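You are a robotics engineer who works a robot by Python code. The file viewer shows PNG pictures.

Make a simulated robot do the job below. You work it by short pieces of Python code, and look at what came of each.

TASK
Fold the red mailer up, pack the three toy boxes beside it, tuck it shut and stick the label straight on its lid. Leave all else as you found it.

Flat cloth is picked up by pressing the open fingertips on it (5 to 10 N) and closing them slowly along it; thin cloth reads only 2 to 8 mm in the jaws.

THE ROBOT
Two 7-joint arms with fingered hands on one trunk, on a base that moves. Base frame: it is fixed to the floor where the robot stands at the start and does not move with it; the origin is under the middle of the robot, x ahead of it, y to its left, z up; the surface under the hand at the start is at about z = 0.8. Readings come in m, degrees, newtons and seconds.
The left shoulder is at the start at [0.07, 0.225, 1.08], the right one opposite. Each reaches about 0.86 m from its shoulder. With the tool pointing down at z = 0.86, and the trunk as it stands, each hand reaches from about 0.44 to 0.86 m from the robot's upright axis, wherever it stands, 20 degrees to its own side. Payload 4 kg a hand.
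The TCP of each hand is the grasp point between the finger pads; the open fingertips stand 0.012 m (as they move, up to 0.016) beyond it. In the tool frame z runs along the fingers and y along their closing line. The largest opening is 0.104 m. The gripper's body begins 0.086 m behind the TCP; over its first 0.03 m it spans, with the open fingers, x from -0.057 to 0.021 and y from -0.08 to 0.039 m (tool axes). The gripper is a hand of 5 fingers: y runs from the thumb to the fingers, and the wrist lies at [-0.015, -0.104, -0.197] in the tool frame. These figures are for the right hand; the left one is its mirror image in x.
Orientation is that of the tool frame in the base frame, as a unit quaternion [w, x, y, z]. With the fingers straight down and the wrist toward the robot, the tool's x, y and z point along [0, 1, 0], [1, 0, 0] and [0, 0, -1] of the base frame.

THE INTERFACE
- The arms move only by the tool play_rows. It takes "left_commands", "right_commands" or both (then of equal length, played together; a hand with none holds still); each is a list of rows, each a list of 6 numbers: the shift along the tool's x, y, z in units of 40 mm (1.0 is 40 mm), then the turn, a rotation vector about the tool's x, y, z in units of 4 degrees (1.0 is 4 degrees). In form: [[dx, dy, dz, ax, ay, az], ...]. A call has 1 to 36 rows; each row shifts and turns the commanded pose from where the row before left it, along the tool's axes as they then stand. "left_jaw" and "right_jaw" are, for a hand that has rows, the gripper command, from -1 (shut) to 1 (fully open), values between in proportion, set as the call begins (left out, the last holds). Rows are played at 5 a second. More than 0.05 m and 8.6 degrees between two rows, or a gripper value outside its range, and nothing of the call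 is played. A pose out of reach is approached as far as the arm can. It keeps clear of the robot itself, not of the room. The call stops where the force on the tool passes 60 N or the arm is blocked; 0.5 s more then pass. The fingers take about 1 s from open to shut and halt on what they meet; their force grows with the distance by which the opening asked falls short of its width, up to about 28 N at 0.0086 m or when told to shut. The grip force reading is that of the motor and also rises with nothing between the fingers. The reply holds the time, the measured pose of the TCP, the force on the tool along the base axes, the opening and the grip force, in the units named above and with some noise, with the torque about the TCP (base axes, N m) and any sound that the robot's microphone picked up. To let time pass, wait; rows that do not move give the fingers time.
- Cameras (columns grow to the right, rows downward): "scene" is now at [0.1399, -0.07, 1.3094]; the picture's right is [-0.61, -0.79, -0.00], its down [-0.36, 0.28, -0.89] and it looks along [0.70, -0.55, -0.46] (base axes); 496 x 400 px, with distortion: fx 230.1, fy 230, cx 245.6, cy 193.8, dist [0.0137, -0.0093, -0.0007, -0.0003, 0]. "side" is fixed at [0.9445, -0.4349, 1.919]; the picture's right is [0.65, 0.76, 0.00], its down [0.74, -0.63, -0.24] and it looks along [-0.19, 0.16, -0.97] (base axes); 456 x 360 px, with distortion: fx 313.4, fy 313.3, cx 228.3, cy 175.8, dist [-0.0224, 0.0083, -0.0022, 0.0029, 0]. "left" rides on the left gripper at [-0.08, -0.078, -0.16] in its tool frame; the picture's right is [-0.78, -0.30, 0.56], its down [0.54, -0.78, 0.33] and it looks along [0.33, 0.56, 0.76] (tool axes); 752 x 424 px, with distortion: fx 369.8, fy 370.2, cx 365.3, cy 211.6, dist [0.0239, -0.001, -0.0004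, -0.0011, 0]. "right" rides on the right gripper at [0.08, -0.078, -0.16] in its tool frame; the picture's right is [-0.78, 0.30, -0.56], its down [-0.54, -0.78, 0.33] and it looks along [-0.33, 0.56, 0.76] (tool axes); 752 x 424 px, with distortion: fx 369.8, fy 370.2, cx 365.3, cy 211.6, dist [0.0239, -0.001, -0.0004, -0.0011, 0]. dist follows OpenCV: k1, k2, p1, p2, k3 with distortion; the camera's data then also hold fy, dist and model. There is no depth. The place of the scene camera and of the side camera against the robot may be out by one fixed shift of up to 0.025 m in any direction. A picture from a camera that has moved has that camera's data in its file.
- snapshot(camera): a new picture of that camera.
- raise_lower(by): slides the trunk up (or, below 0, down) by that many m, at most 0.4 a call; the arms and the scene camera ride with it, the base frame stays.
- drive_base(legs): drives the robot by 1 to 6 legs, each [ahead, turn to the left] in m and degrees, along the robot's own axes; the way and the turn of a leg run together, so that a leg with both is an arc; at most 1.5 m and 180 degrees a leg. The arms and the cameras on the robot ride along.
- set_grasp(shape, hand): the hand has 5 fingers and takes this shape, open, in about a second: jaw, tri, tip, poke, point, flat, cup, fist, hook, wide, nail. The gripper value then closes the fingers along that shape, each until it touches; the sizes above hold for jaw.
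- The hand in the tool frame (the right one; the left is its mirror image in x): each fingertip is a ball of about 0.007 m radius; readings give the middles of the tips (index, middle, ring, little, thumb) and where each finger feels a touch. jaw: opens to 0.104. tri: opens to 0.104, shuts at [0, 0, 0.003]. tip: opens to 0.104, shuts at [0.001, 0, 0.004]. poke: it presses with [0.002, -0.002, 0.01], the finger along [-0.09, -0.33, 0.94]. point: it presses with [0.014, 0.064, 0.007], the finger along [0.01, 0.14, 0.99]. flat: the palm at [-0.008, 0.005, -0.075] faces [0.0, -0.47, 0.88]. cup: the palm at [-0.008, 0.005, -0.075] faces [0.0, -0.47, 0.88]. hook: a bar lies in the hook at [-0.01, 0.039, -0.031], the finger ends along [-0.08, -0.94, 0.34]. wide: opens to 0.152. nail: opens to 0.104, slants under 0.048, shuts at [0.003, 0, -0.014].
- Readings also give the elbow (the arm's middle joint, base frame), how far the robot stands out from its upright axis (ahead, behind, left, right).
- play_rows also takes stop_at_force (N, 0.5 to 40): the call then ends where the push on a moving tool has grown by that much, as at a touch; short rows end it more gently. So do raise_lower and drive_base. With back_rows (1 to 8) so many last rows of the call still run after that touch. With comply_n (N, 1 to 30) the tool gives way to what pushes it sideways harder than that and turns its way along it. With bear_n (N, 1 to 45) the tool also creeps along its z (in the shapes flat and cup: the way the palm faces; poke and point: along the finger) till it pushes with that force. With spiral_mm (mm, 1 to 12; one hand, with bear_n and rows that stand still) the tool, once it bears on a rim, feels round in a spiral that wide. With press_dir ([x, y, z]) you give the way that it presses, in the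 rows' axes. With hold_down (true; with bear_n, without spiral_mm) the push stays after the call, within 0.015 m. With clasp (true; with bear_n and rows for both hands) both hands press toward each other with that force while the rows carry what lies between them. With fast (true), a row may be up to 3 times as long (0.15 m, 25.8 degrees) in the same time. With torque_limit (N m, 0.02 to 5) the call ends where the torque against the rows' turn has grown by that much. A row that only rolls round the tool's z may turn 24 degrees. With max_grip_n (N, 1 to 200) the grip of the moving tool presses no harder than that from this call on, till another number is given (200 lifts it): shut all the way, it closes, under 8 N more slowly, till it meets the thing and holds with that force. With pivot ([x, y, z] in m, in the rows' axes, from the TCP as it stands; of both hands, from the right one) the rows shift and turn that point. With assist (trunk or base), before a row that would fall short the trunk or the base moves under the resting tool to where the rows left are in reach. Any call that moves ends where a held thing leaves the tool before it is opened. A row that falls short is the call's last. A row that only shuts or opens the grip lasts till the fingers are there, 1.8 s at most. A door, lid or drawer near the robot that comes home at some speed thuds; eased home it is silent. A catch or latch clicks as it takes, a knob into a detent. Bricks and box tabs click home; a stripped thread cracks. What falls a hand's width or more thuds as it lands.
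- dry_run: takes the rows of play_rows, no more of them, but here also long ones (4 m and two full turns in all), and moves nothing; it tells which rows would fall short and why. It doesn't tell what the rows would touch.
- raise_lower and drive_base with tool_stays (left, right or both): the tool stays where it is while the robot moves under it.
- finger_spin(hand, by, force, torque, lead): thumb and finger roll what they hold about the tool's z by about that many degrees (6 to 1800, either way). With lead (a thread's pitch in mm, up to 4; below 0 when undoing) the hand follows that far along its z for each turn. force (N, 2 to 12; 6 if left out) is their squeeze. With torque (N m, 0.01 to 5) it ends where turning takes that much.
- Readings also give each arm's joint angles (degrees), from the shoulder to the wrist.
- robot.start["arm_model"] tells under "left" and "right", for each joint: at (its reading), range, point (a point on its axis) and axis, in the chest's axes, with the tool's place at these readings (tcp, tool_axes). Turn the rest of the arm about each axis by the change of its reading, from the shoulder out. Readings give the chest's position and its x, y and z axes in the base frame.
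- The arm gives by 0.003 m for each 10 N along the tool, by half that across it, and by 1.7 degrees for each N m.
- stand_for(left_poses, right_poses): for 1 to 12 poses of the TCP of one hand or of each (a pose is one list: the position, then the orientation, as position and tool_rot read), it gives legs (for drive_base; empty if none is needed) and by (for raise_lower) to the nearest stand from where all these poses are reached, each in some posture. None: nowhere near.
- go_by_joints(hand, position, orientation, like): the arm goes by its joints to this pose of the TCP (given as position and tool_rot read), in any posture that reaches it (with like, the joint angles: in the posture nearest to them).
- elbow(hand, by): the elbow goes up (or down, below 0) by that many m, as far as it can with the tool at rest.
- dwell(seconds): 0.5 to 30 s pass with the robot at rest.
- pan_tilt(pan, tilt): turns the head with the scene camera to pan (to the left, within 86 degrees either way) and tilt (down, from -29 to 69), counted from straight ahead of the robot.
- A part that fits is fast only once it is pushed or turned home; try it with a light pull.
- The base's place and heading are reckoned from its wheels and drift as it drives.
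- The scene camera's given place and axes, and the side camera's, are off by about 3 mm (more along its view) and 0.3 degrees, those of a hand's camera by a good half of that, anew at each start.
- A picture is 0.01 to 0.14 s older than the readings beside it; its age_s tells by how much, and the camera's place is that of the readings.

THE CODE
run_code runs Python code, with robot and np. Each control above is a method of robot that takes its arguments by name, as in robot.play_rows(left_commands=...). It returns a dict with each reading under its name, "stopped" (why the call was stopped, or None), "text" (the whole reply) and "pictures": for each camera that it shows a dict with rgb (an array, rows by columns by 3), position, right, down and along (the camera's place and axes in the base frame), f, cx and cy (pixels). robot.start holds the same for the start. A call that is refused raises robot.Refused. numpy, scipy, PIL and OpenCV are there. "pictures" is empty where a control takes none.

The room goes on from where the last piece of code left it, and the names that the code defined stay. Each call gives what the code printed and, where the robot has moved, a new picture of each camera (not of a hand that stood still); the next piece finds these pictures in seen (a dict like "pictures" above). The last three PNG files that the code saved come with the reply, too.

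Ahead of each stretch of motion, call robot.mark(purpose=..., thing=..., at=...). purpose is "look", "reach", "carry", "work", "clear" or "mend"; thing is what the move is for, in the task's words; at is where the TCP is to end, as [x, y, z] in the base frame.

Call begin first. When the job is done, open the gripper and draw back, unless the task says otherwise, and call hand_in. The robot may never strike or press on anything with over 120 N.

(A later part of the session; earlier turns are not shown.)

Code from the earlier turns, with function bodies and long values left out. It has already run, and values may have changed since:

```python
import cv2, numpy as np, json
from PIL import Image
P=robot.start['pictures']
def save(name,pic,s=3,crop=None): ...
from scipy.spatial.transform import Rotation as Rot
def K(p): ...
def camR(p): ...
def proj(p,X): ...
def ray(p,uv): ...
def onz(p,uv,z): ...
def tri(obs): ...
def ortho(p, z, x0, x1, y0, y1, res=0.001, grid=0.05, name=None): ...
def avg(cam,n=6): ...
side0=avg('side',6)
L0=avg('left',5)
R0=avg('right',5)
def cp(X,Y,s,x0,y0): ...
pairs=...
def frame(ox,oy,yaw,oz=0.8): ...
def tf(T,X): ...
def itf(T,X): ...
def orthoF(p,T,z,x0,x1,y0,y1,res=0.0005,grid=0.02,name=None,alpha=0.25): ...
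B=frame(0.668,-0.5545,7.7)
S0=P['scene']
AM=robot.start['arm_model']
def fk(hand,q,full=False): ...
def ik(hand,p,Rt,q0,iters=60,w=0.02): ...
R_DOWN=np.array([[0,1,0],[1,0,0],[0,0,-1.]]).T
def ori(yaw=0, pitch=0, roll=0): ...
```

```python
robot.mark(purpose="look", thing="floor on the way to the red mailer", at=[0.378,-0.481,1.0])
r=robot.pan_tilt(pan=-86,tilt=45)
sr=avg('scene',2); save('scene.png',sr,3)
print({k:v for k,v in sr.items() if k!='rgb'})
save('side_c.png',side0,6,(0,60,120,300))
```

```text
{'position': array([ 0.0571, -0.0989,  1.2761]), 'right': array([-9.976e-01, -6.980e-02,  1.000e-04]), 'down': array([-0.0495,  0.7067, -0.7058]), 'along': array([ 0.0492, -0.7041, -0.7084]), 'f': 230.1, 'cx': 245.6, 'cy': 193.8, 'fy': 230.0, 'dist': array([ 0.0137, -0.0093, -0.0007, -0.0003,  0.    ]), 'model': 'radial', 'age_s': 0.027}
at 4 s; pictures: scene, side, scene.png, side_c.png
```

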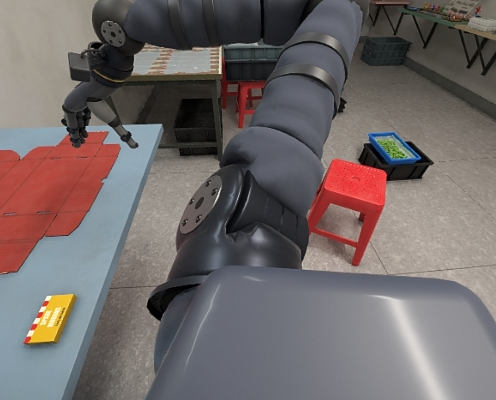

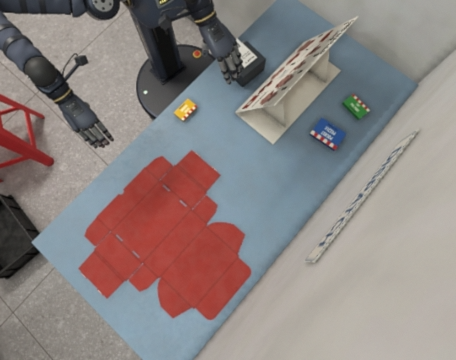

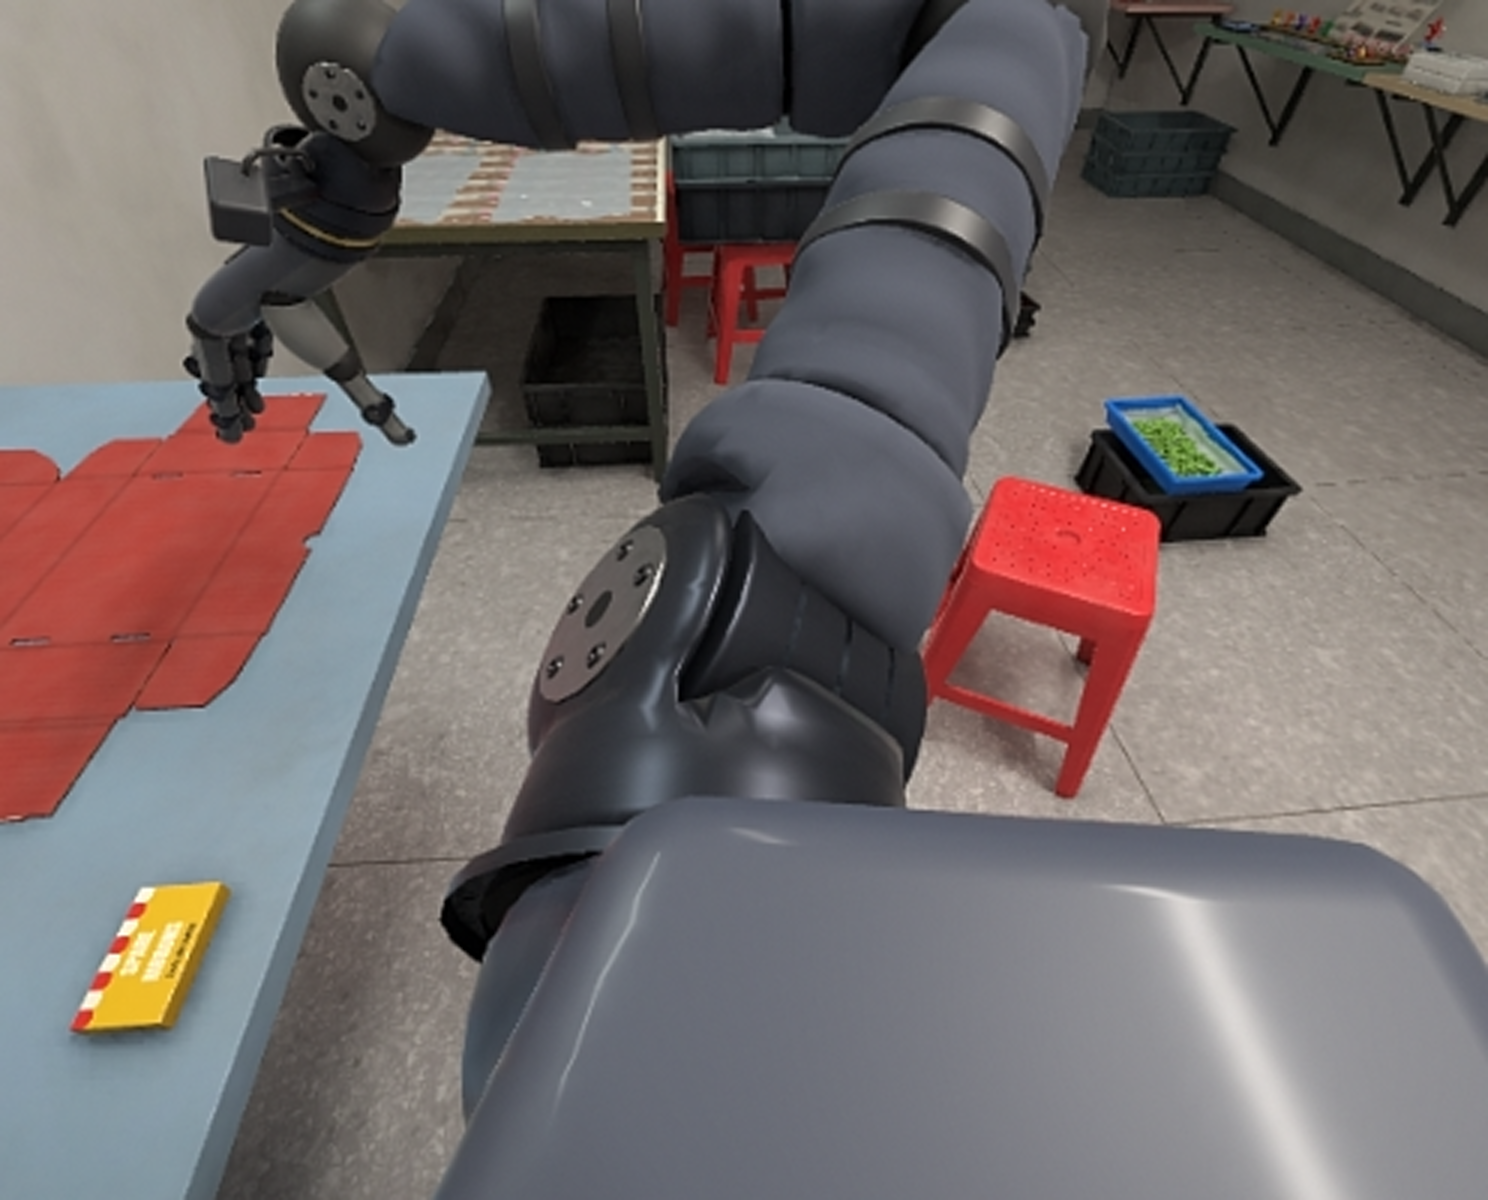

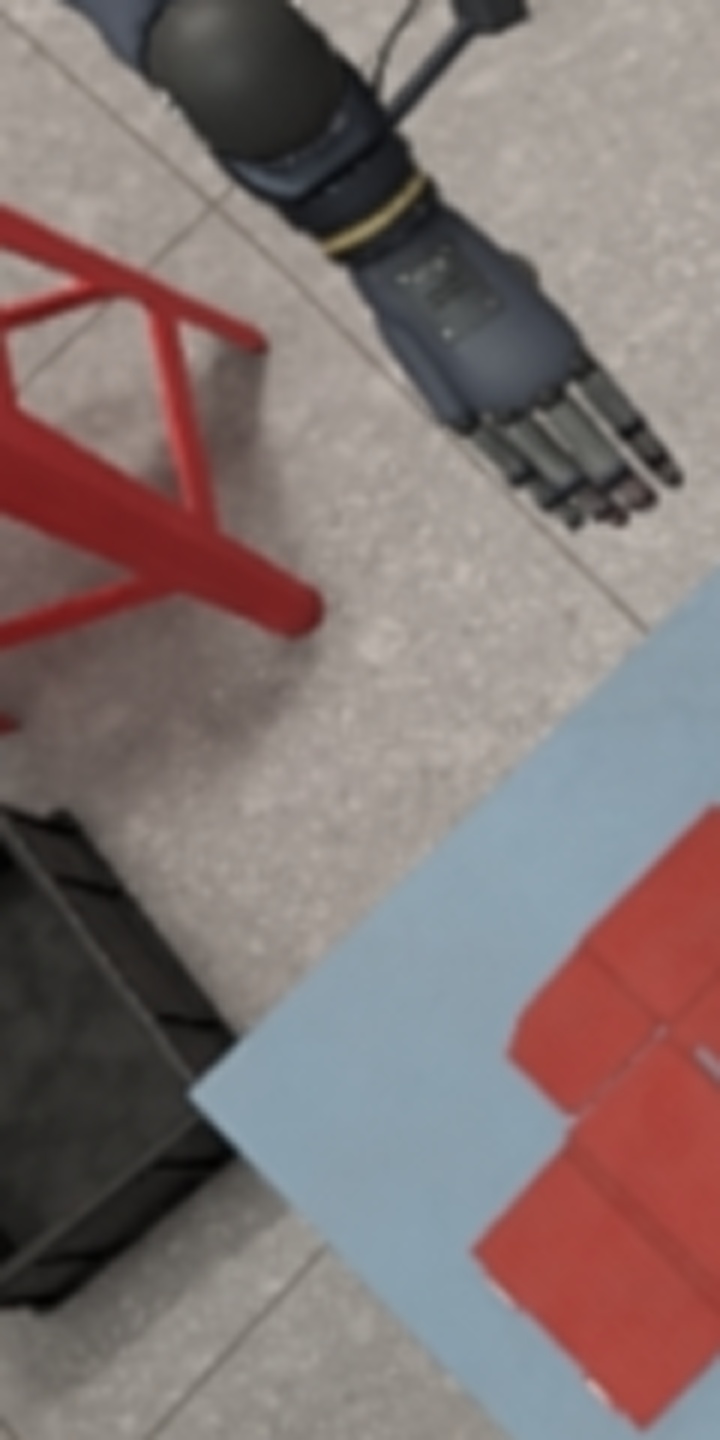

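```python
qr=np.array(AM['right']['at'])
import itertools
tR,RR=fk('right',qr)
best=[]
for sg in itertools.product([1,-1],repeat=4):
    q=qr*np.array([1,1,sg[0],1,sg[1],sg[2],sg[3]])
    t,R=fk('left',q); best.append((np.linalg.norm(t-tR*[1,-1,1])+np.linalg.norm(R[:,1:]-RR[:,1:]*np.array([[1],[-1],[1]])),sg))
print(sorted(best)[:2])
def ikm(hand,p,o,tr=0,seeds=None):
    out=[]
    for s in seeds or [(45,50,-50,90,100,-70,-30),(30,30,-60,120,10,-90,60),(60,80,-60,90,110,-50,-60),(60,40,-50,60,90,-70,-90)]:
        s=np.array(s,float)
        if hand=='left': s=s*SG
        q,e1,e2=ik(hand,np.array(p)-[0,0,1.08+tr],o,s,40)
        rg=np.array(AM[hand]['range']); marg=np.minimum(q-rg[:,0],rg[:,1]-q).min()
        out.append((e1*1000+e2*3-min(marg,25)*0.1,q,e1,e2,marg))
    return sorted(out,key=lambda a:a[0])[0][1:]
sg=sorted(best)[0][1]; SG=np.array([1,1,sg[0],1,sg[1],sg[2],sg[3]])
for D in (0.50,0.55):
 for tr in (0,0.1):
  for nm,p,o in [('front',(-0.14,-0.06,0.8),ori(0,8)),('hold',(0.02,-0.07,0.81),ori(60)),('side',(0,-0.27,0.8),ori(90,8)),('side top',(0,-0.1,0.96),ori(90)),('side in',(0,-0.11,0.83),ori(90)),('lid',(0.325,-0.1,0.8),ori(90,8)),('lidb',(0.325,-0.1,0.8),ori(50,8)),('dust',(0.25,-0.17,0.8),ori(90,8)),('dust',(0.25,-0.17,0.8),ori(60,8))]:
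    q,e1,e2,m=ikm('right',np.array(p)+[D,0,0],o,tr)
    print(D,tr,nm,q.round(0),round(e1,3),round(e2,1),round(m),(fk('right',q,True)[2][3]+[0,0,1.08+tr]).round(2))
```

```text
[(np.float64(0.0007222028551669307), (1, 1, 1, 1)), (np.float64(0.25675333229177505), (1, 1, 1, -1))]
0.5 0 front [  20.   18.  -59.  142.  -13. -113.   54.] 0.007 0.3 2 [ 0.19 -0.31  0.78]
0.5 0 hold [ 57.  38. -60. 105.  68. -67.  -3.] 0.0 0.0 39 [ 0.3  -0.41  0.94]
0.5 0 side [ 50.  58. -50.  88. 113. -77. -72.] 0.0 0.0 38 [ 0.22 -0.5   0.97]
0.5 0 side top [ 77.  39. -57.  98. 103. -84. -33.] 0.0 0.0 31 [ 0.33 -0.42  1.03]
0.5 0 side in [ 60.  41. -58.  98.  94. -76. -42.] 0.0 0.0 39 [ 0.3  -0.43  0.96]
0.5 0 lid [ 80.   1. -53.   4.  97. -75. -95.] 0.105 8.2 2 [ 0.4  -0.22  1.04]
0.5 0 lidb [ 79.  -0. -59.   5.  98. -51. -63.] 0.045 2.4 3 [ 0.4  -0.21  1.03]
0.5 0 dust [ 80.   7. -52.   4.  97. -84. -99.] 0.048 4.5 2 [ 0.4  -0.25  1.04]
0.5 0 dust [ 75.  12. -46.  17.  88. -67. -70.] 0.0 0.0 15 [ 0.39 -0.28  1.01]
0.5 0.1 front [ -0.  20. -52. 132. -25. -89.  51.] 0.0 0.0 12 [ 0.08 -0.32  0.86]
0.5 0.1 hold [ 49.  37. -66.  98.  63. -55.  -7.] 0.0 0.0 46 [ 0.28 -0.41  1.01]
0.5 0.1 side [ 46.  55. -59.  79. 114. -68. -84.] 0.0 0.0 47 [ 0.22 -0.49  1.05]
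0.5 0.1 side top [ 64.  40. -58.  99.  95. -77. -38.] 0.0 0.0 38 [ 0.31 -0.42  1.07]
0.5 0.1 side in [ 50.  39. -59.  93.  87. -69. -50.] 0.0 0.0 46 [ 0.28 -0.42  1.01]
0.5 0.1 lid [  72.    0.  -50.    4.   94.  -69. -102.] 0.122 9.5 2 [ 0.39 -0.21  1.09]
0.5 0.1 lidb [ 65.   5. -54.  20.  88. -41. -58.] 0.064 5.2 18 [ 0.37 -0.24  1.05]
0.5 0.1 dust [  71.    8.  -54.    7.  101.  -71. -104.] 0.047 10.2 5 [ 0.39 -0.26  1.09]
0.5 0.1 dust [ 70.   7. -46.   4.  94. -59. -84.] 0.019 0.9 2 [ 0.39 -0.25  1.08]
0.55 0 front [  51.   30.  -78.  136.   13. -108.   83.] 0.0 0.0 7 [ 0.3  -0.37  0.9 ]
0.55 0 hold [ 60.  33. -60.  93.  72. -67. -10.] 0.0 0.0 48 [ 0.32 -0.39  0.95]
0.55 0 side [ 54.  49. -47.  74. 108. -84. -75.] 0.0 0.0 31 [ 0.26 -0.46  0.96]
0.55 0 side top [ 79.  34. -59.  84. 103. -86. -40.] 0.0 0.0 29 [ 0.35 -0.39  1.04]
0.55 0 side in [ 65.  36. -60.  85.  95. -77. -48.] 0.0 0.0 38 [ 0.33 -0.4   0.97]
0.55 0 lid [ 77.   7. -62.  18. 105. -69. -89.] 0.143 12.0 16 [ 0.39 -0.25  1.02]
0.55 0 lidb [ 78.  -2. -52.   4.  90. -48. -63.] 0.096 4.0 2 [ 0.39 -0.2   1.02]
0.55 0 dust [ 81.   7. -52.   4.  97. -80. -99.] 0.085 7.6 2 [ 0.4  -0.25  1.04]
0.55 0 dust [ 79.   6. -49.   4.  93. -63. -77.] 0.04 2.5 2 [ 0.4  -0.24  1.03]
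0.55 0.1 front [  8.  20. -51. 126. -17. -88.  52.] 0.0 0.0 18 [ 0.13 -0.32  0.87]
0.55 0.1 hold [ 51.  31. -62.  86.  67. -57. -17.] 0.0 0.0 54 [ 0.3  -0.38  1.  ]
0.55 0.1 side [ 50.  46. -55.  65. 110. -75. -87.] 0.0 0.0 40 [ 0.26 -0.45  1.03]
0.55 0.1 side top [ 67.  34. -59.  86.  96. -79. -45.] 0.0 0.0 36 [ 0.33 -0.4   1.08]
0.55 0.1 side in [ 60.  35. -68.  79.  96. -66. -57.] 0.0 0.0 49 [ 0.32 -0.4   1.04]
0.55 0.1 lid [ 70.   7. -63.  18. 106. -63. -94.] 0.162 12.3 16 [ 0.38 -0.25  1.07]
0.55 0.1 lidb [ 69.  -3. -51.   4.  93. -41. -71.] 0.125 3.7 2 [ 0.38 -0.19  1.07]
0.55 0.1 dust [  73.    6.  -52.    4.   98.  -74. -104.] 0.105 7.9 2 [ 0.39 -0.24  1.09]
0.55 0.1 dust [ 70.   5. -48.   4.  96. -56. -84.] 0.063 3.1 2 [ 0.39 -0.24  1.08]
at 4 s; pictures: none, as the robot has not moved
```

```python
def brief(r,hands=('left','right')):
    global last
    last=r
    print('t',r['clock'],'stopped:',r['stopped'],'base',r.get('robot x, y, heading'),'chest z',r['chest position'][2])
    for h in hands:
        print(' ',h,r[h+'_position'],'F',r[h+'_wrist_force'],'w',r[h+'_gripper_width'],'g',r[h+'_grip_force'],'q',r[h+'_joint angles'])
    known=('clock','left_position','left_tool_rot','left_wrist','left_grip','left_shape','left_fingertips','left_joint','left_elbow','right_position','right_tool_rot','right_wrist','right_grip','right_shape','right_fingertips','right_joint','right_elbow','trunk travel','robot x','stands out','chest ','head pan')
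    for ln in r['text'].split('\n'):
        if not ln.startswith(known): print('  >',ln)
robot.mark(purpose="reach", thing="red mailer", at=[0.68,-0.66,1.18])
brief(robot.raise_lower(by=0.08),())
brief(robot.drive_base(legs=[[0,-84.1],[0.535,0],[0.160,91.6]]))
brief(robot.pan_tilt(pan=0,tilt=52),())
```

```text
t 5.4 stopped: None base [0.0027, 0.0003, 0.2] chest z 1.1571
t 16.1 stopped: None base [0.1768, -0.6, 8.2] chest z 1.1577
  left [0.7004, -0.6267, 1.1831] F [0.5, 0.6, -0.8] w 0.1039 g 0.1 q [118.2, 1.6, -83.4, 82.2, -99.6, 95.1, -100.4]
  right [0.6225, -1.0214, 1.0822] F [-0.3, 1.0, -0.2] w 0.1037 g 0.0 q [43.6, 123.9, -39.8, 119.2, 110.9, -49.1, 7.0]
t 18.1 stopped: None base [0.1768, -0.6, 8.2] chest z 1.1577
at 18 s; pictures: scene, right, left, side
```

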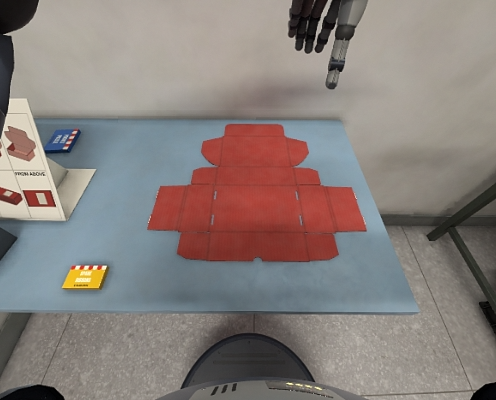

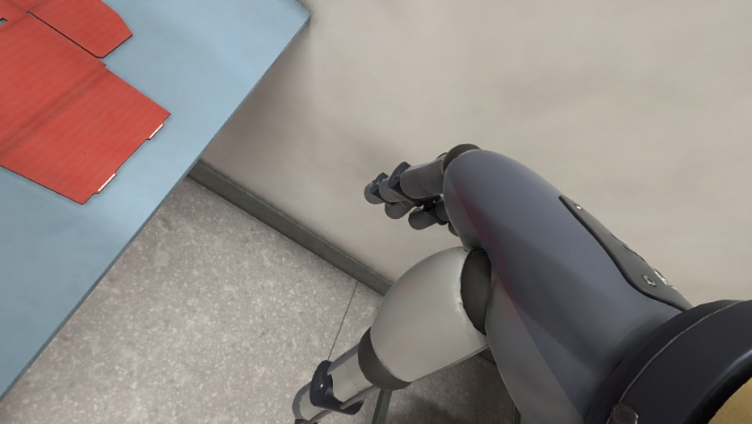

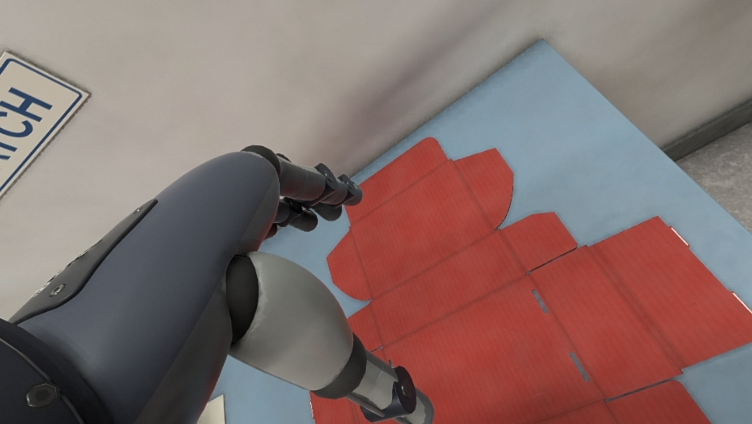

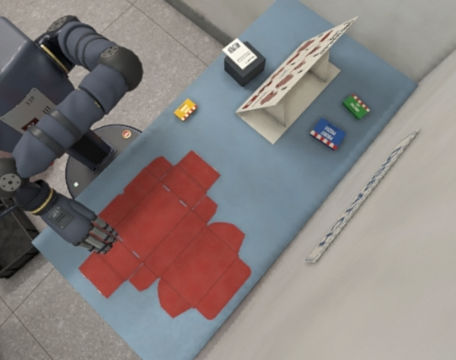

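```python
def Tm(p=(0,0,0),ax=None,a=0):
    T=np.eye(4);T[:3,3]=np.array(p,float)/1000
    if ax is not None: T[:3,:3]=Rot.from_rotvec(np.array(ax,float)*np.radians(a)).as_matrix()
    return T
def poly(pts): return np.array([[a,b,0] for a,b in pts],float)/1000
ANG0=dict(front=0,back=0,lid=0,tuck=0,efL=0,efR=0,ebL=0,ebR=0,oL=0,oR=0,sL=0,sR=0,iL=0,iR=0,dL=0,dR=0)
def panels(A=None,**kw):
    a=dict(ANG0);a.update(A or {});a.update(kw);out={}
    T0=Tm((0,0,1))
    out['base']=(T0,poly([(-79,-125.5),(79,-125.5),(79,125.5),(-79,125.5)]))
    Tf=T0@Tm((-79,0,0),(0,1,0),a['front'])
    out['front']=(Tf,poly([(0,-123),(0,123),(-77.5,123),(-77.5,11),(-70,8),(-66.5,0),(-70,-8),(-77.5,-11),(-77.5,-123)]))
    Tb=T0@Tm((79,0,0),(0,-1,0),a['back'])
    out['back']=(Tb,poly([(0,-123),(78.5,-123),(78.5,123),(0,123)]))
    Tl=Tb@Tm((78.5,0,0),(0,-1,0),a['lid'])
    out['lid']=(Tl,poly([(0,-114.5),(155.5,-114.5),(155.5,114.5),(0,114.5)]))
    Tt=Tl@Tm((155.5,0,0),(0,-1,0),a['tuck'])
    out['tuck']=(Tt,poly([(0,-109),(53,-108),(64,-104),(70,-98),(73,-88),(73,88),(70,98),(64,104),(53,108),(0,109)]))
    for s,n in((1,'L'),(-1,'R')):
        ear=[(3,0),(75.5,0),(72,50),(60,75),(6,75),(3,72)]
        out['ef'+n]=(Tf@Tm((0,123*s,0),(s,0,0),a['ef'+n]),poly([(-x,y*s) for x,y in ear]))
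        out['eb'+n]=(Tb@Tm((0,123*s,0),(s,0,0),a['eb'+n]),poly([(x,y*s) for x,y in ear]))
        To=T0@Tm((0,125.5*s,0),(s,0,0),a['o'+n]); out['o'+n]=(To,poly([(-80.5,0),(80.5,0),(80.5,80*s),(-80.5,80*s)]))
        Ts=To@Tm((0,80*s,0),(s,0,0),a['s'+n]); out['s'+n]=(Ts,poly([(-76.5,0),(76.5,0),(76.5,6*s),(-76.5,6*s)]))
        Ti=Ts@Tm((0,6*s,0),(s,0,0),a['i'+n]); out['i'+n]=(Ti,poly([(x,y*s) for x,y in [(-76.5,0),(76.5,0),(74,76),(57,76),(55,79),(28,79),(26,76),(-26,76),(-28,79),(-55,79),(-57,76),(-74,76)]]))
        out['d'+n]=(Tl@Tm((0,114.5*s,0),(s,0,0),a['d'+n]),poly([(x,y*s) for x,y in [(2,0),(149,0),(126,68),(70,68),(45,53),(24,37),(10,20)]]))
    return out
def mpt(A,name,x,y,z=0):
    return tf(panels(A)[name][0],np.array([x,y,z])/1000)
def overlay(p,T,A=None,s=2,crop=None,name=None,extra=None,only=None):
    im=np.asarray(p['rgb']); x0=y0=0
    if crop: x0,y0,x1,y1=crop; im=im[y0:y1,x0:x1]
    im=cv2.resize(im,None,fx=s,fy=s,interpolation=cv2.INTER_CUBIC)
    def px(X): return (proj(p,X)-[x0,y0]+0.5)*s-0.5
    if T is not None:
      for k,(Tp,pl) in panels(A).items():
        if only and k not in only: continue
        X=tf(T@Tp,pl)
        for i in range(len(X)):
            uv=px(np.linspace(X[i],X[(i+1)%len(X)],6))
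            for a,b in zip(uv[:-1],uv[1:]):
                if min(a.min(),b.min())>-5000: cv2.line(im,tuple((a*16).astype(int).tolist()),tuple((b*16).astype(int).tolist()),(0,255,0),1,cv2.LINE_AA,4)
    if extra is not None:
        for uv in px(np.array(extra)):
            if uv.min()>-5000: cv2.circle(im,tuple(uv.round().astype(int).tolist()),3,(0,255,255),-1)
    if name: Image.fromarray(im).save(name)
    return im
def redness(im):
    f=im.astype(np.float32); return (f[...,0]-0.5*(f[...,1]+f[...,2]))/(f.sum(2)/3+20)
from scipy.optimize import least_squares
from scipy.ndimage import map_coordinates
def outline_obs(p,T,A=None,span=8,only=None):
    # sub-pixel red/blue edges along the model's outline
    rd=redness(p['rgb']); f=p['rgb'].astype(np.float32); bl=f[...,2]-f[...,0]; obs=[]
    for k,(Tp,pl) in panels(A).items():
        if k[0]=='d' or (only and k not in only): continue
        for i in range(len(pl)):
            a,b=pl[i],pl[(i+1)%len(pl)]; Ln=np.linalg.norm(b-a)
            if Ln<0.02: continue
            for t in np.arange(0.008,Ln-0.007,0.006)/Ln:
                x=a+(b-a)*t; uv=proj(p,tf(T@Tp,[x,x+(b-a)*0.01]))
                if uv.min()<span+2 or uv[0,0]>rd.shape[1]-span-3 or uv[0,1]>rd.shape[0]-span-3: continue
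                d=uv[1]-uv[0]; d/=np.linalg.norm(d); n=np.array([-d[1],d[0]])
                ss=np.arange(-span,span+0.01,0.25); pts=uv[0]+ss[:,None]*n
                v=map_coordinates(bl,[pts[:,1],pts[:,0]],order=1)
                if v[0]>v[-1]: v=v[::-1];ss=ss[::-1]
                if v[0]>-60 or v[-1]<12: continue
                th=(v[0]+v[-1])/2; c=np.where((v[:-1]<th)&(v[1:]>=th))[0]
                if len(c)!=1: continue
                j=c[0]; s0=ss[j]+(ss[j+1]-ss[j])*(th-v[j])/(v[j+1]-v[j])
                obs.append((k,x,uv[0]+s0*n,n))
    return obs
def resid(p,T,obs,A=None):
    pn=panels(A)
    X=np.array([tf(T@pn[k][0],x) for k,x,_,_ in obs]); uv=proj(p,X)
    return np.array([(uv[i]-o[2])@o[3] for i,o in enumerate(obs)])
def shifted(p,d):
    q=dict(p); q['position']=np.asarray(p['position'])+d; return q
L1=avg('left',3);R1=avg('right',3);S1=avg('scene',3)
def fitB(pics,x0,fitz=False,A=None,spans=(10,5,3),only=None):
    x=np.array(x0,float)
    for sp in spans:
        O=[outline_obs(p,frame(*x),A,sp,only) for p in pics]
        def f(y):
            xx=x.copy(); xx[:len(y)]=y
            return np.concatenate([resid(p,frame(*xx),o,A) for p,o in zip(pics,O) if o])
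        s=least_squares(f,x[:4 if fitz else 3],loss='soft_l1',f_scale=0.5,x_scale=[.001,.001,.2,.001][:4 if fitz else 3]); x[:len(s.x)]=s.x
    return x,[len(o) for o in O],np.std(s.fun)
print('start',fitB([L0,R0],[0.669,-0.554,7.7,0.8],True))
print('start R',fitB([R0],[0.669,-0.554,7.7,0.8],True))
print('start L',fitB([L0],[0.669,-0.554,7.7,0.8],False))
for nm,pp in(('both',[L1,R1]),('L',[L1]),('R',[R1]),('S',[S1])):
    print(nm,fitB(pp,[0.669,-0.554,7.7,0.8],nm in('both','S','L'),spans=(14,10,5,3)))
overlay(L1,frame(0.669,-0.554,7.7),s=2,name='a.png');
```

```text
start (array([ 0.66945381, -0.55402865,  7.78104003,  0.8009608 ]), [49, 112], np.float64(0.4419881409148911))
start R (array([ 0.66887265, -0.55405967,  7.92465601,  0.80164137]), [112], np.float64(0.24826026932191322))
start L (array([ 0.67181203, -0.55439893,  8.08238716,  0.8       ]), [49], np.float64(0.3781509497337291))
both (array([ 0.68449324, -0.53887709,  7.3812313 ,  0.79852083]), [89, 38], np.float64(0.5657908131308838))
L (array([ 0.68301531, -0.53831322,  7.67352916,  0.80182612]), [97], np.float64(0.4497330795993122))
R (array([ 0.68172502, -0.54094318,  7.79685448,  0.8       ]), [43], np.float64(0.20839141450236803))
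S (array([ 0.68888252, -0.55485222,  7.92097369,  0.80889812]), [201], np.float64(0.24908755344606917))
at 18 s; pictures: a.png
```

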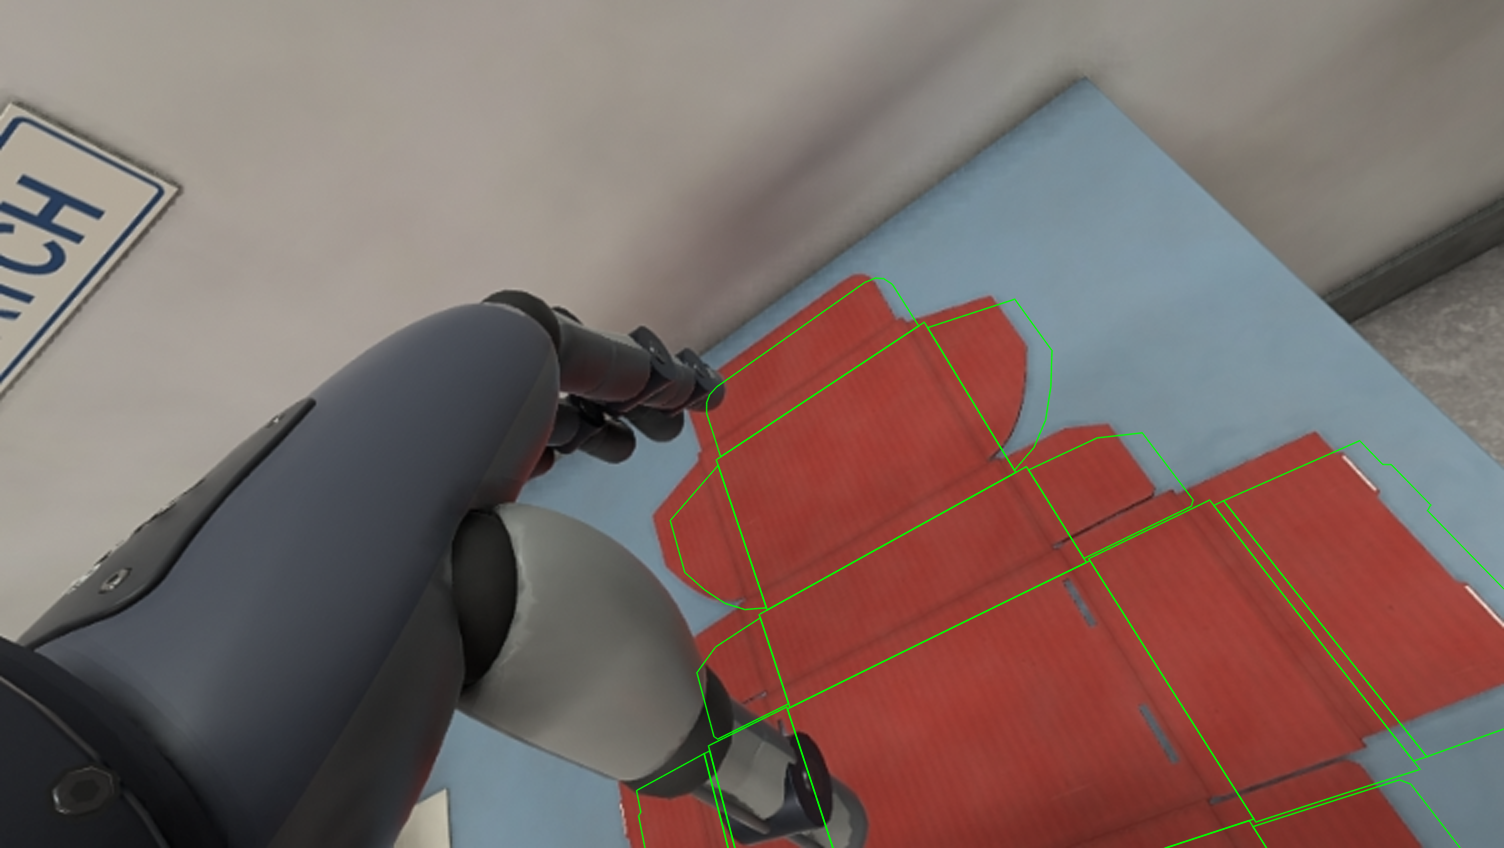

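```python
Bx=[0.6825,-0.5395,7.75,0.801]; B=frame(*Bx); B1=B.copy()
xs,n,sd=fitB([S1],[0.688,-0.555,7.9,0.808],True); dS=np.array([Bx[0]-xs[0],Bx[1]-xs[1],Bx[3]-xs[3]]); print('scene',xs,dS)
D1=avg('side',4)
xd,n,sd=fitB([side0],[0.675,-0.567,7.8,0.8],True,spans=(5,4,3)); print('side',xd,n,sd)
Tside=frame(*xd)   # the blank as the side camera has it
def moved(p,T):
    q=dict(p); q['position']=tf(T,np.asarray(p['position']))
    for k in('right','down','along'): q[k]=T[:3,:3]@np.asarray(p[k])
    return q
SIDEFIX=B@np.linalg.inv(Tside)
def fix(cam,p):
    if cam=='scene': return shifted(p,dS)
    if cam=='side': return moved(p,SIDEFIX)
    return p
def cams(n=1,which=('scene','side','left','right')):
    global C
    C={c:fix(c,avg(c,n)) for c in which}; return C
def pose(h,r=None):
    r=r or last; q=r[h+'_tool_rot']; return np.array(r[h+'_position']),Rot.from_quat([q[1],q[2],q[3],q[0]]).as_matrix()
def quat(R):
    q=Rot.from_matrix(R).as_quat(); return [float(q[3]),float(q[0]),float(q[1]),float(q[2])]
def W(u,v,z): return tf(B,np.array([u,v,z])/1000)
def inB(p): return (itf(B,p)*1000).round(1)
def O(yaw=0,pitch=0,roll=0): return B[:3,:3]@ori(yaw,pitch,roll)
def tips(h,r=None):
    r=r or last; p,R=pose(h,r); return p+np.array(r[h+'_fingertips'])@R.T
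print(inB([0.1768,-0.6,0.8]))
overlay(fix('scene',S1),B,s=4,crop=(120,100,400,290),name='a.png');
overlay(fix('side',D1),B,s=5,crop=(50,130,290,340),name='b.png');
overlay(L1,B,s=2,name='c.png');
```

```text
scene [ 0.68888251 -0.55485222  7.92096876  0.80889812] [-0.00638251  0.01535222 -0.00789812]
side [ 0.67469204 -0.56698404  7.87768506  0.80216562] [201] 0.17737557988944525
[-509.2    8.2   -1. ]
at 18 s; pictures: a.png, b.png, c.png
```

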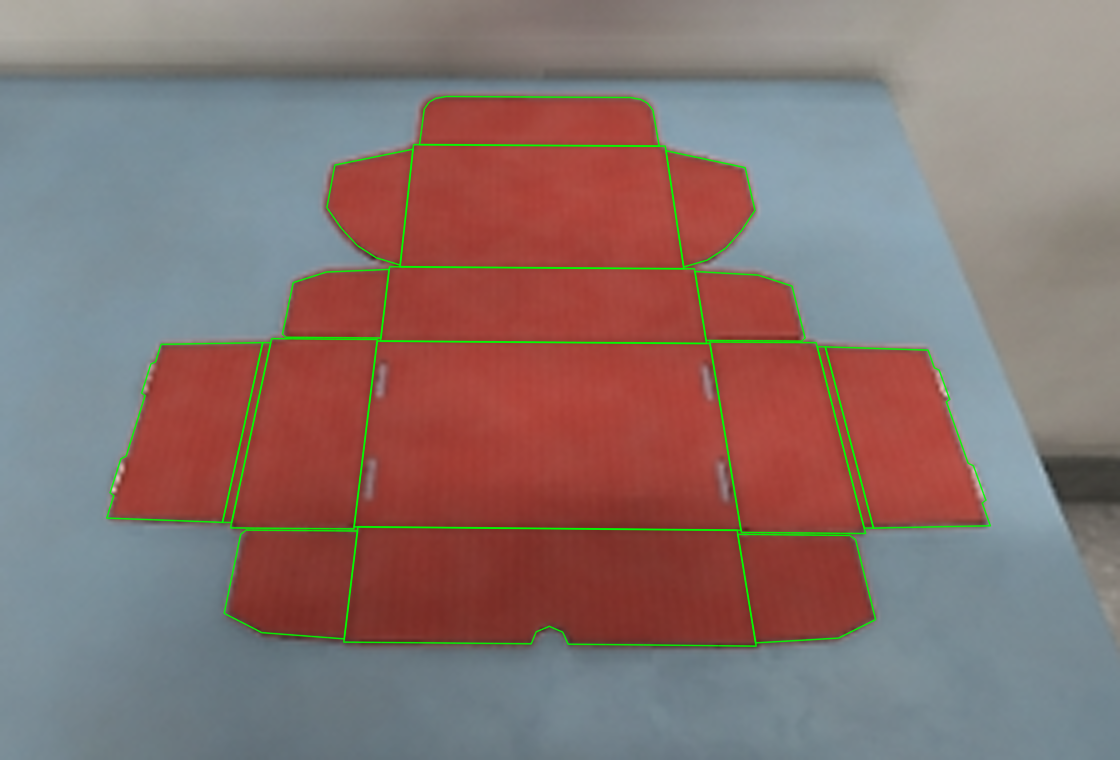

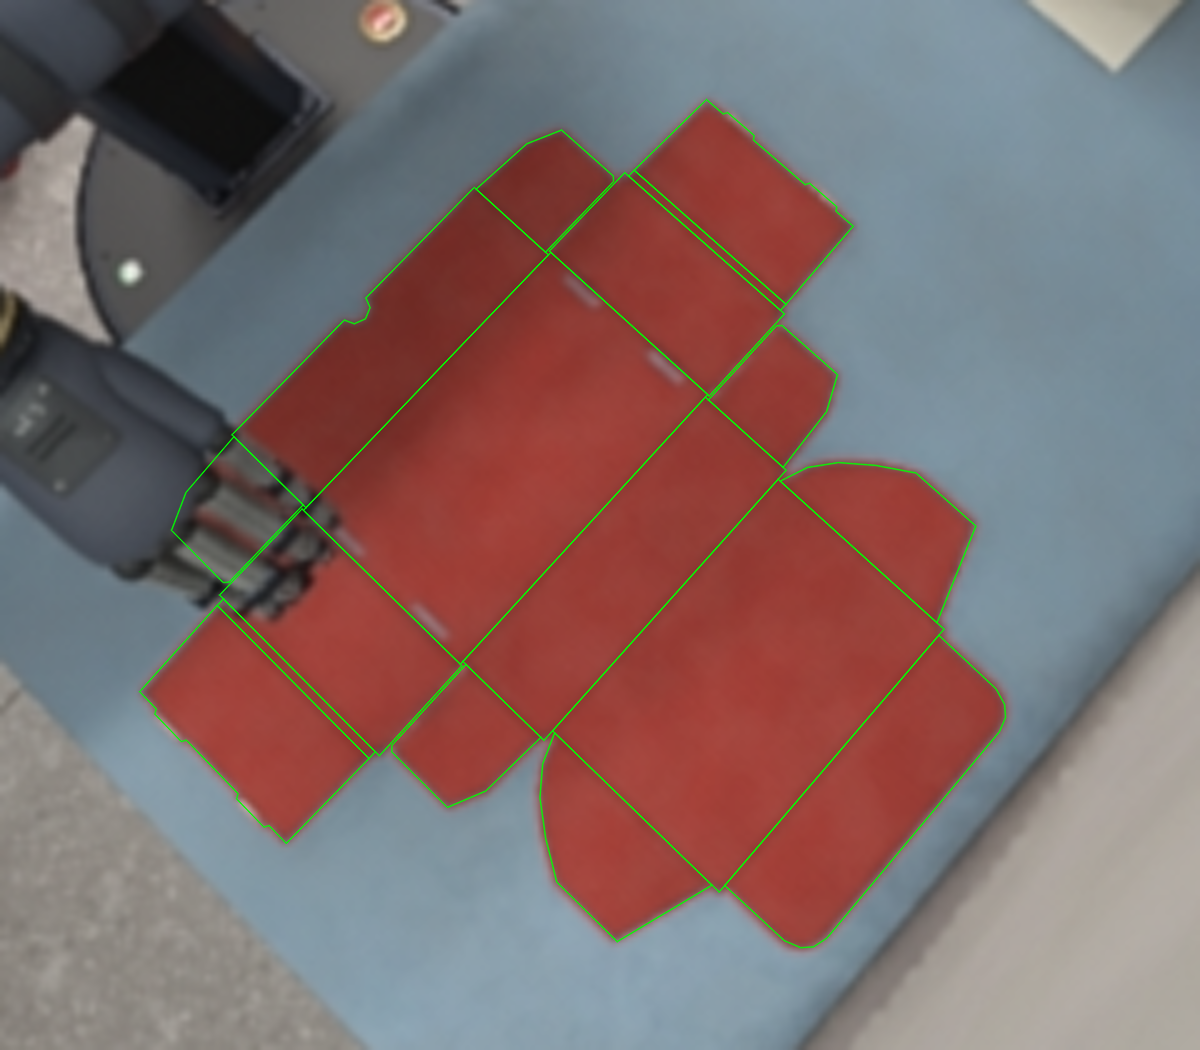

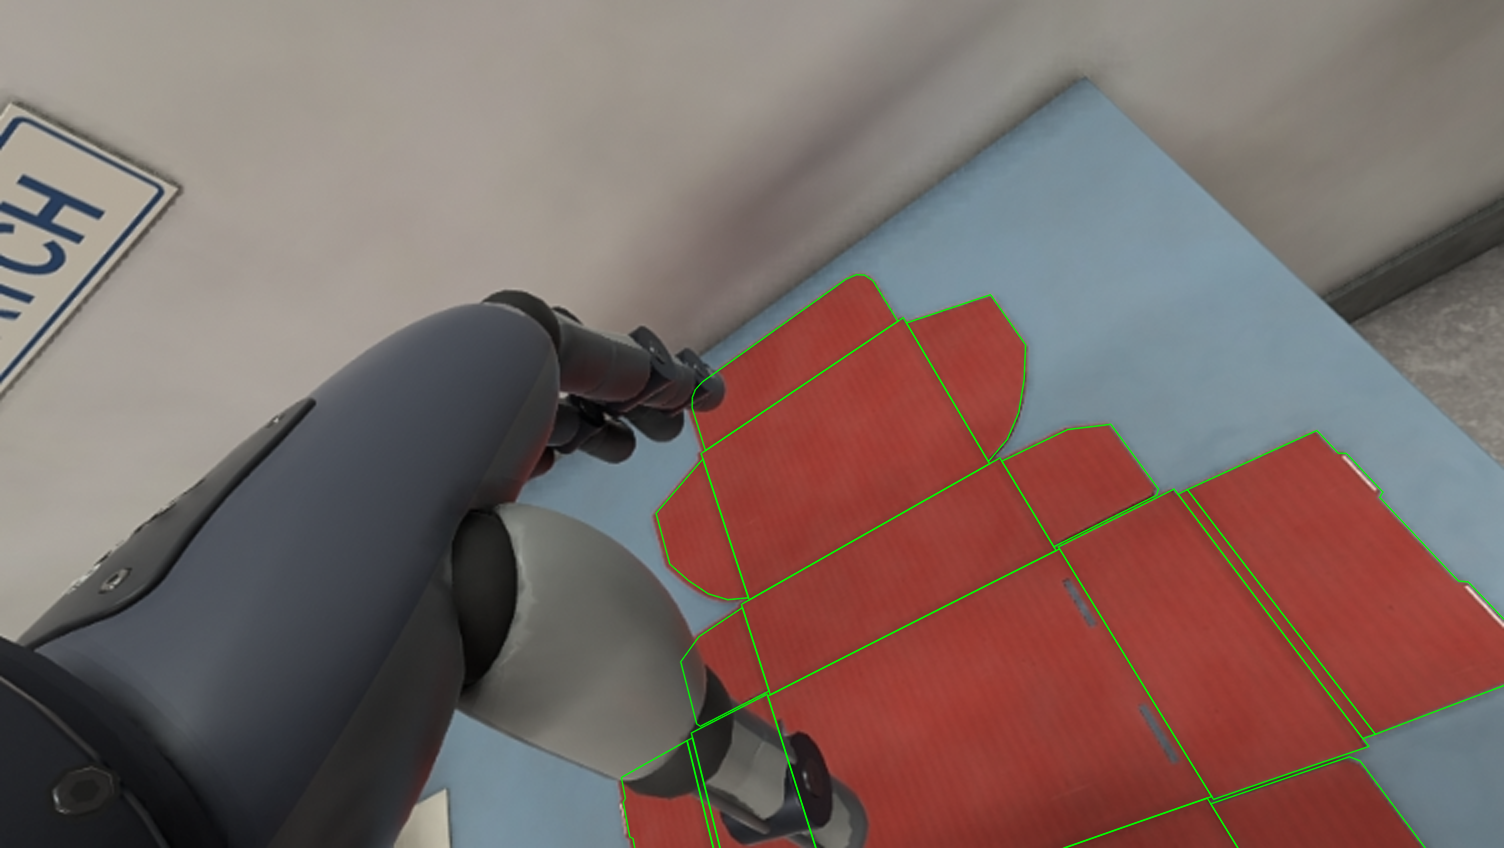

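```python
from scipy.interpolate import PchipInterpolator
from scipy.spatial.transform import Slerp
def rows_from(poses,p0,R0):
    rows=[];p,R=np.array(p0),R0
    for pn,Rn in poses:
        rows.append((np.r_[R.T@(pn-p)/0.04,np.degrees(Rot.from_matrix(R.T@Rn).as_rotvec())/4]).tolist()); p,R=pn,Rn
    return rows
def path(p0,R0,wps,step=0.03,rstep=7.0,n=None,smooth=True):
    Ps=[np.array(p0,float)];Rs=[R0]
    for p,R in wps: Ps.append(np.array(p,float));Rs.append(Rs[-1] if R is None else R)
    Ps=np.array(Ps); c=[0]
    for i in range(1,len(Ps)):
        c.append(c[-1]+max(np.linalg.norm(Ps[i]-Ps[i-1])/step,np.degrees(Rot.from_matrix(Rs[i-1].T@Rs[i]).magnitude())/rstep,1e-3))
    c=np.array(c); n=n or max(1,int(np.ceil(c[-1]-1e-6))); t=np.linspace(0,c[-1],n+1)[1:]
    X=PchipInterpolator(c,Ps)(t) if smooth and len(Ps)>2 else np.stack([np.interp(t,c,Ps[:,k]) for k in range(3)],1)
    RR=Slerp(c,Rot.from_matrix(np.array(Rs)))(np.clip(t,0,c[-1])).as_matrix()
    return list(zip(X,RR))
def plan(L=None,R=None,step=0.03,rstep=7.0,smooth=True,start=None):
    wp={h:w for h,w in(('left',L),('right',R)) if w is not None}
    st={h:(start or {}).get(h) or pose(h) for h in wp}
    n=max(len(path(*st[h],w,step,rstep)) for h,w in wp.items())
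    return {h+'_commands':rows_from(path(*st[h],w,step,rstep,n,smooth),*st[h]) for h,w in wp.items()}
def dry(cmd):
    n=len(list(cmd.values())[0]); r=robot.dry_run(**{k:v[:36] for k,v in cmd.items()}); print('dry',n,':',r['text'][:900]); return r
def play(cmd,quiet=False,tail=0,**kw):
    cmd={k:list(v)+[[0]*6]*tail for k,v in cmd.items()}
    n=len(list(cmd.values())[0]); hs=[k[:-9] for k in cmd]
    for i in range(0,n,36):
        r=robot.play_rows(**{k:v[i:i+36] for k,v in cmd.items()},**kw)
        if r['stopped']: break
    rep(r,hs); return r
def rep(r,hs=('left','right')):
    brief(r,())
    for h in hs:
        p,R=pose(h); tp=np.array([inB(x) for x in tips(h)])
        print(' ',h,'tcp',inB(p),'F',(B[:3,:3].T@np.array(r[h+'_wrist_force'])).round(1),'w',r[h+'_gripper_width'],'g',r[h+'_grip_force'],'idx',tp[0],'thumb',tp[4],'q',np.round(r[h+'_joint angles']).astype(int),'elb',inB(r[h+'_elbow']).round())
def mark(purpose,thing,p): robot.mark(purpose=purpose,thing=thing,at=[float(x) for x in p])
last=robot.snapshot(camera='scene'); print([k for k in last.keys()])
```

```text
['stopped', 'text', 'taken', 'pictures']
at 18 s; pictures: none, as the robot has not moved
```

```python
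mark('reach','red mailer',W(15,75,110))
r=robot.set_grasp(shape='nail',hand='right'); brief(r,()); print(r['right_fingertips'])
r=robot.set_grasp(shape='nail',hand='left'); brief(r,()); print(r['left_fingertips'])
def chestT(r=None):
    r=r or last; T=np.eye(4); T[:3,:3]=np.array(r['chest axes']).T; T[:3,3]=r['chest position']; return T
def ikw(h,p,R,q0=None,T=None):
    T=chestT() if T is None else T
    return ik(h,itf(T,p),T[:3,:3].T@R,q0 if q0 is not None else last[h+'_joint angles'],50)
print(tf(chestT(),fk('left',last['left_joint angles'])[0]),last['left_position'])
q,e1,e2=ikw('left',W(15,75,110),O(-60),(55,38,-62,100,70,-62,-5)); print(q.round(),e1,e2)
try:
    r=robot.go_by_joints(hand='left',position=W(15,75,110).tolist(),orientation=quat(O(-60)),like=q.tolist()); rep(r)
except robot.Refused as e: print('refused',e)
```

```text
t 19.0 stopped: None base [0.1768, -0.6, 8.2] chest z 1.1577
[[0.0003, 0.0587, 0.0012], [-0.0093, -0.0029, -0.0429], [-0.0249, -0.0085, -0.0506], [-0.0366, -0.0091, -0.0549], [-0.0006, -0.0584, 0.0013]]
t 20.3 stopped: None base [0.1768, -0.6, 8.2] chest z 1.1577
[[-0.0005, 0.058, 0.0021], [0.01, -0.0025, -0.0444], [0.0253, -0.0066, -0.0511], [0.0365, -0.008, -0.0564], [0.0005, -0.059, 0.0018]]
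[ 0.70011496 -0.62618987  1.1827881 ] [0.7005, -0.6262, 1.1831]
[ 63.  38. -64. 105.  72. -67.  -1.] 3.325605614868321e-16 4.590899334720615e-14
t 25.7 stopped: None base [0.1768, -0.6, 8.2] chest z 1.1581
  left tcp [ 15.   76.1 109.8] F [-1.1 -0.4  0.6] w 0.0976 g 0.1 idx [ 43.4  25.5 107.7] thumb [-14.7 127.9 107.9] q [ 63  38 -63 105  72 -67  -1] elb [-194.  424.  239.]
  right tcp [-123.8 -468.5  281.2] F [-1.3 -0.4  0.9] w 0.0978 g 0.0 idx [ -65.1 -467.5  280. ] thumb [-183.9 -469.   279.6] q [ 44 124 -40 119 111 -49   7] elb [-542. -497.  492.]
at 26 s; pictures: scene, right, left, side
```

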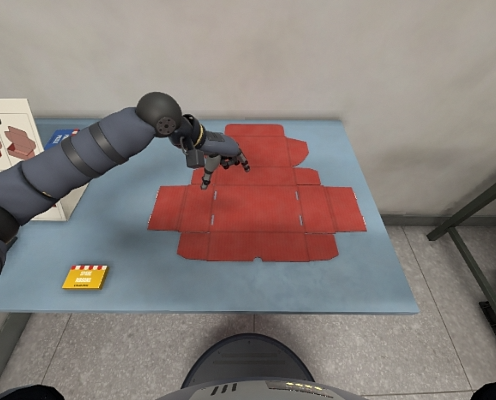

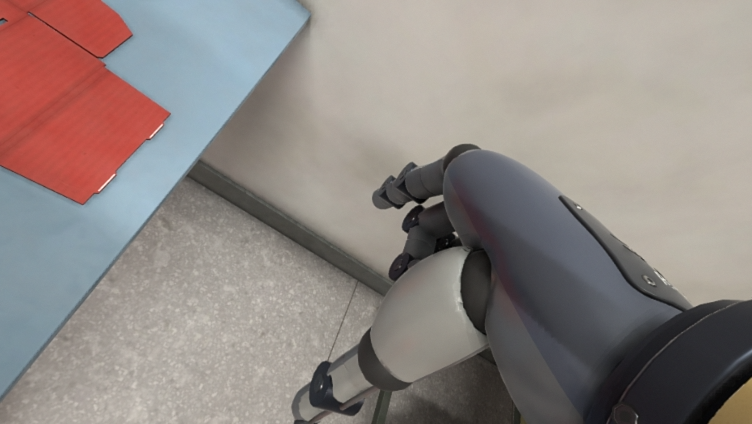

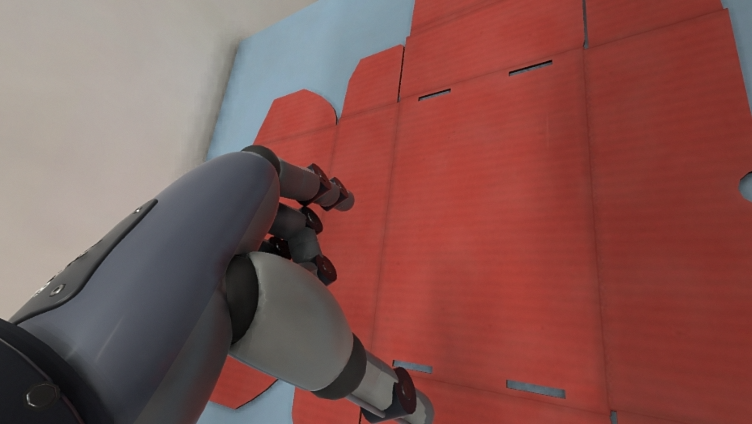

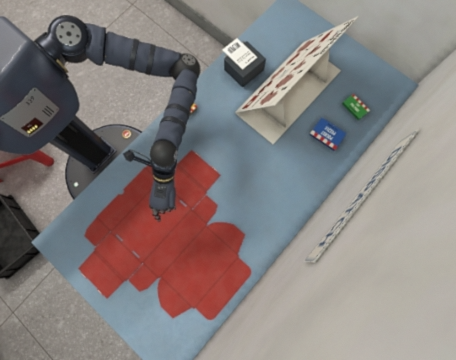

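```python
mark('reach','red mailer front wall',W(-150,-50,35))
cmd=plan(L=[(W(15,75,30),O(-60))],R=[(W(-150,-160,110),O(5,6)),(W(-150,-50,35),O(0,8))],step=0.04)
dry(cmd)
```

```text
dry 13 : right hand would fall short: row 4, 5, 6, 7, 8, 9, 10, 11, 12, 13 (row 4: joint 4 at its end (1 is at the shoulder); short by 0.005 m and 0.0 degrees; another posture of the arm reaches the last pose; with assist the robot looks for a place from which the rows are in reach)
left fingertips at the last pose, as now bent (base frame): [[0.724, -0.51, 0.83], [0.693, -0.456, 0.879], [0.703, -0.443, 0.888], [0.712, -0.435, 0.894], [0.651, -0.417, 0.83]]
right fingertips at the last pose, as now bent (base frame): [[0.597, -0.602, 0.842], [0.531, -0.62, 0.882], [0.529, -0.636, 0.89], [0.528, -0.647, 0.896], [0.482, -0.617, 0.826]]
at 28 s; pictures: scene, side
```

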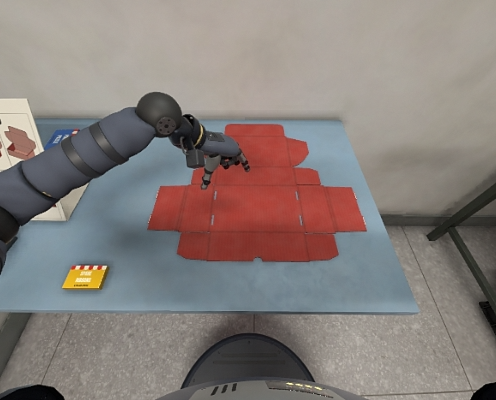

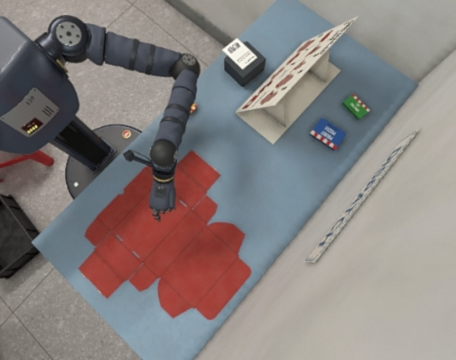

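```python
cmd=plan(L=[(W(15,75,30),O(-60))],R=[(W(-85,-330,150),O(3,2)),(W(-125,-140,65),O(5,6)),(W(-150,-50,35),O(0,8))],step=0.035)
r=dry(cmd)
if 'fall short' not in r['text']:
    r=play(cmd,left_jaw=-0.3,right_jaw=-0.2); print(r['left_fingertips'],r['right_fingertips'])
```

```text
dry 15 : right hand would fall short: row 9, 10, 11, 12, 13, 14, 15 (row 9: joint 4 at its end (1 is at the shoulder); short by 0.01 m and 0.0 degrees; another posture of the arm reaches the last pose; with assist the robot looks for a place from which the rows are in reach)
left fingertips at the last pose, as now bent (base frame): [[0.724, -0.51, 0.83], [0.693, -0.456, 0.879], [0.704, -0.443, 0.888], [0.712, -0.435, 0.894], [0.651, -0.417, 0.83]]
right fingertips at the last pose, as now bent (base frame): [[0.598, -0.602, 0.843], [0.531, -0.62, 0.882], [0.53, -0.636, 0.89], [0.528, -0.647, 0.896], [0.482, -0.617, 0.826]]
at 30 s; pictures: scene, side
```

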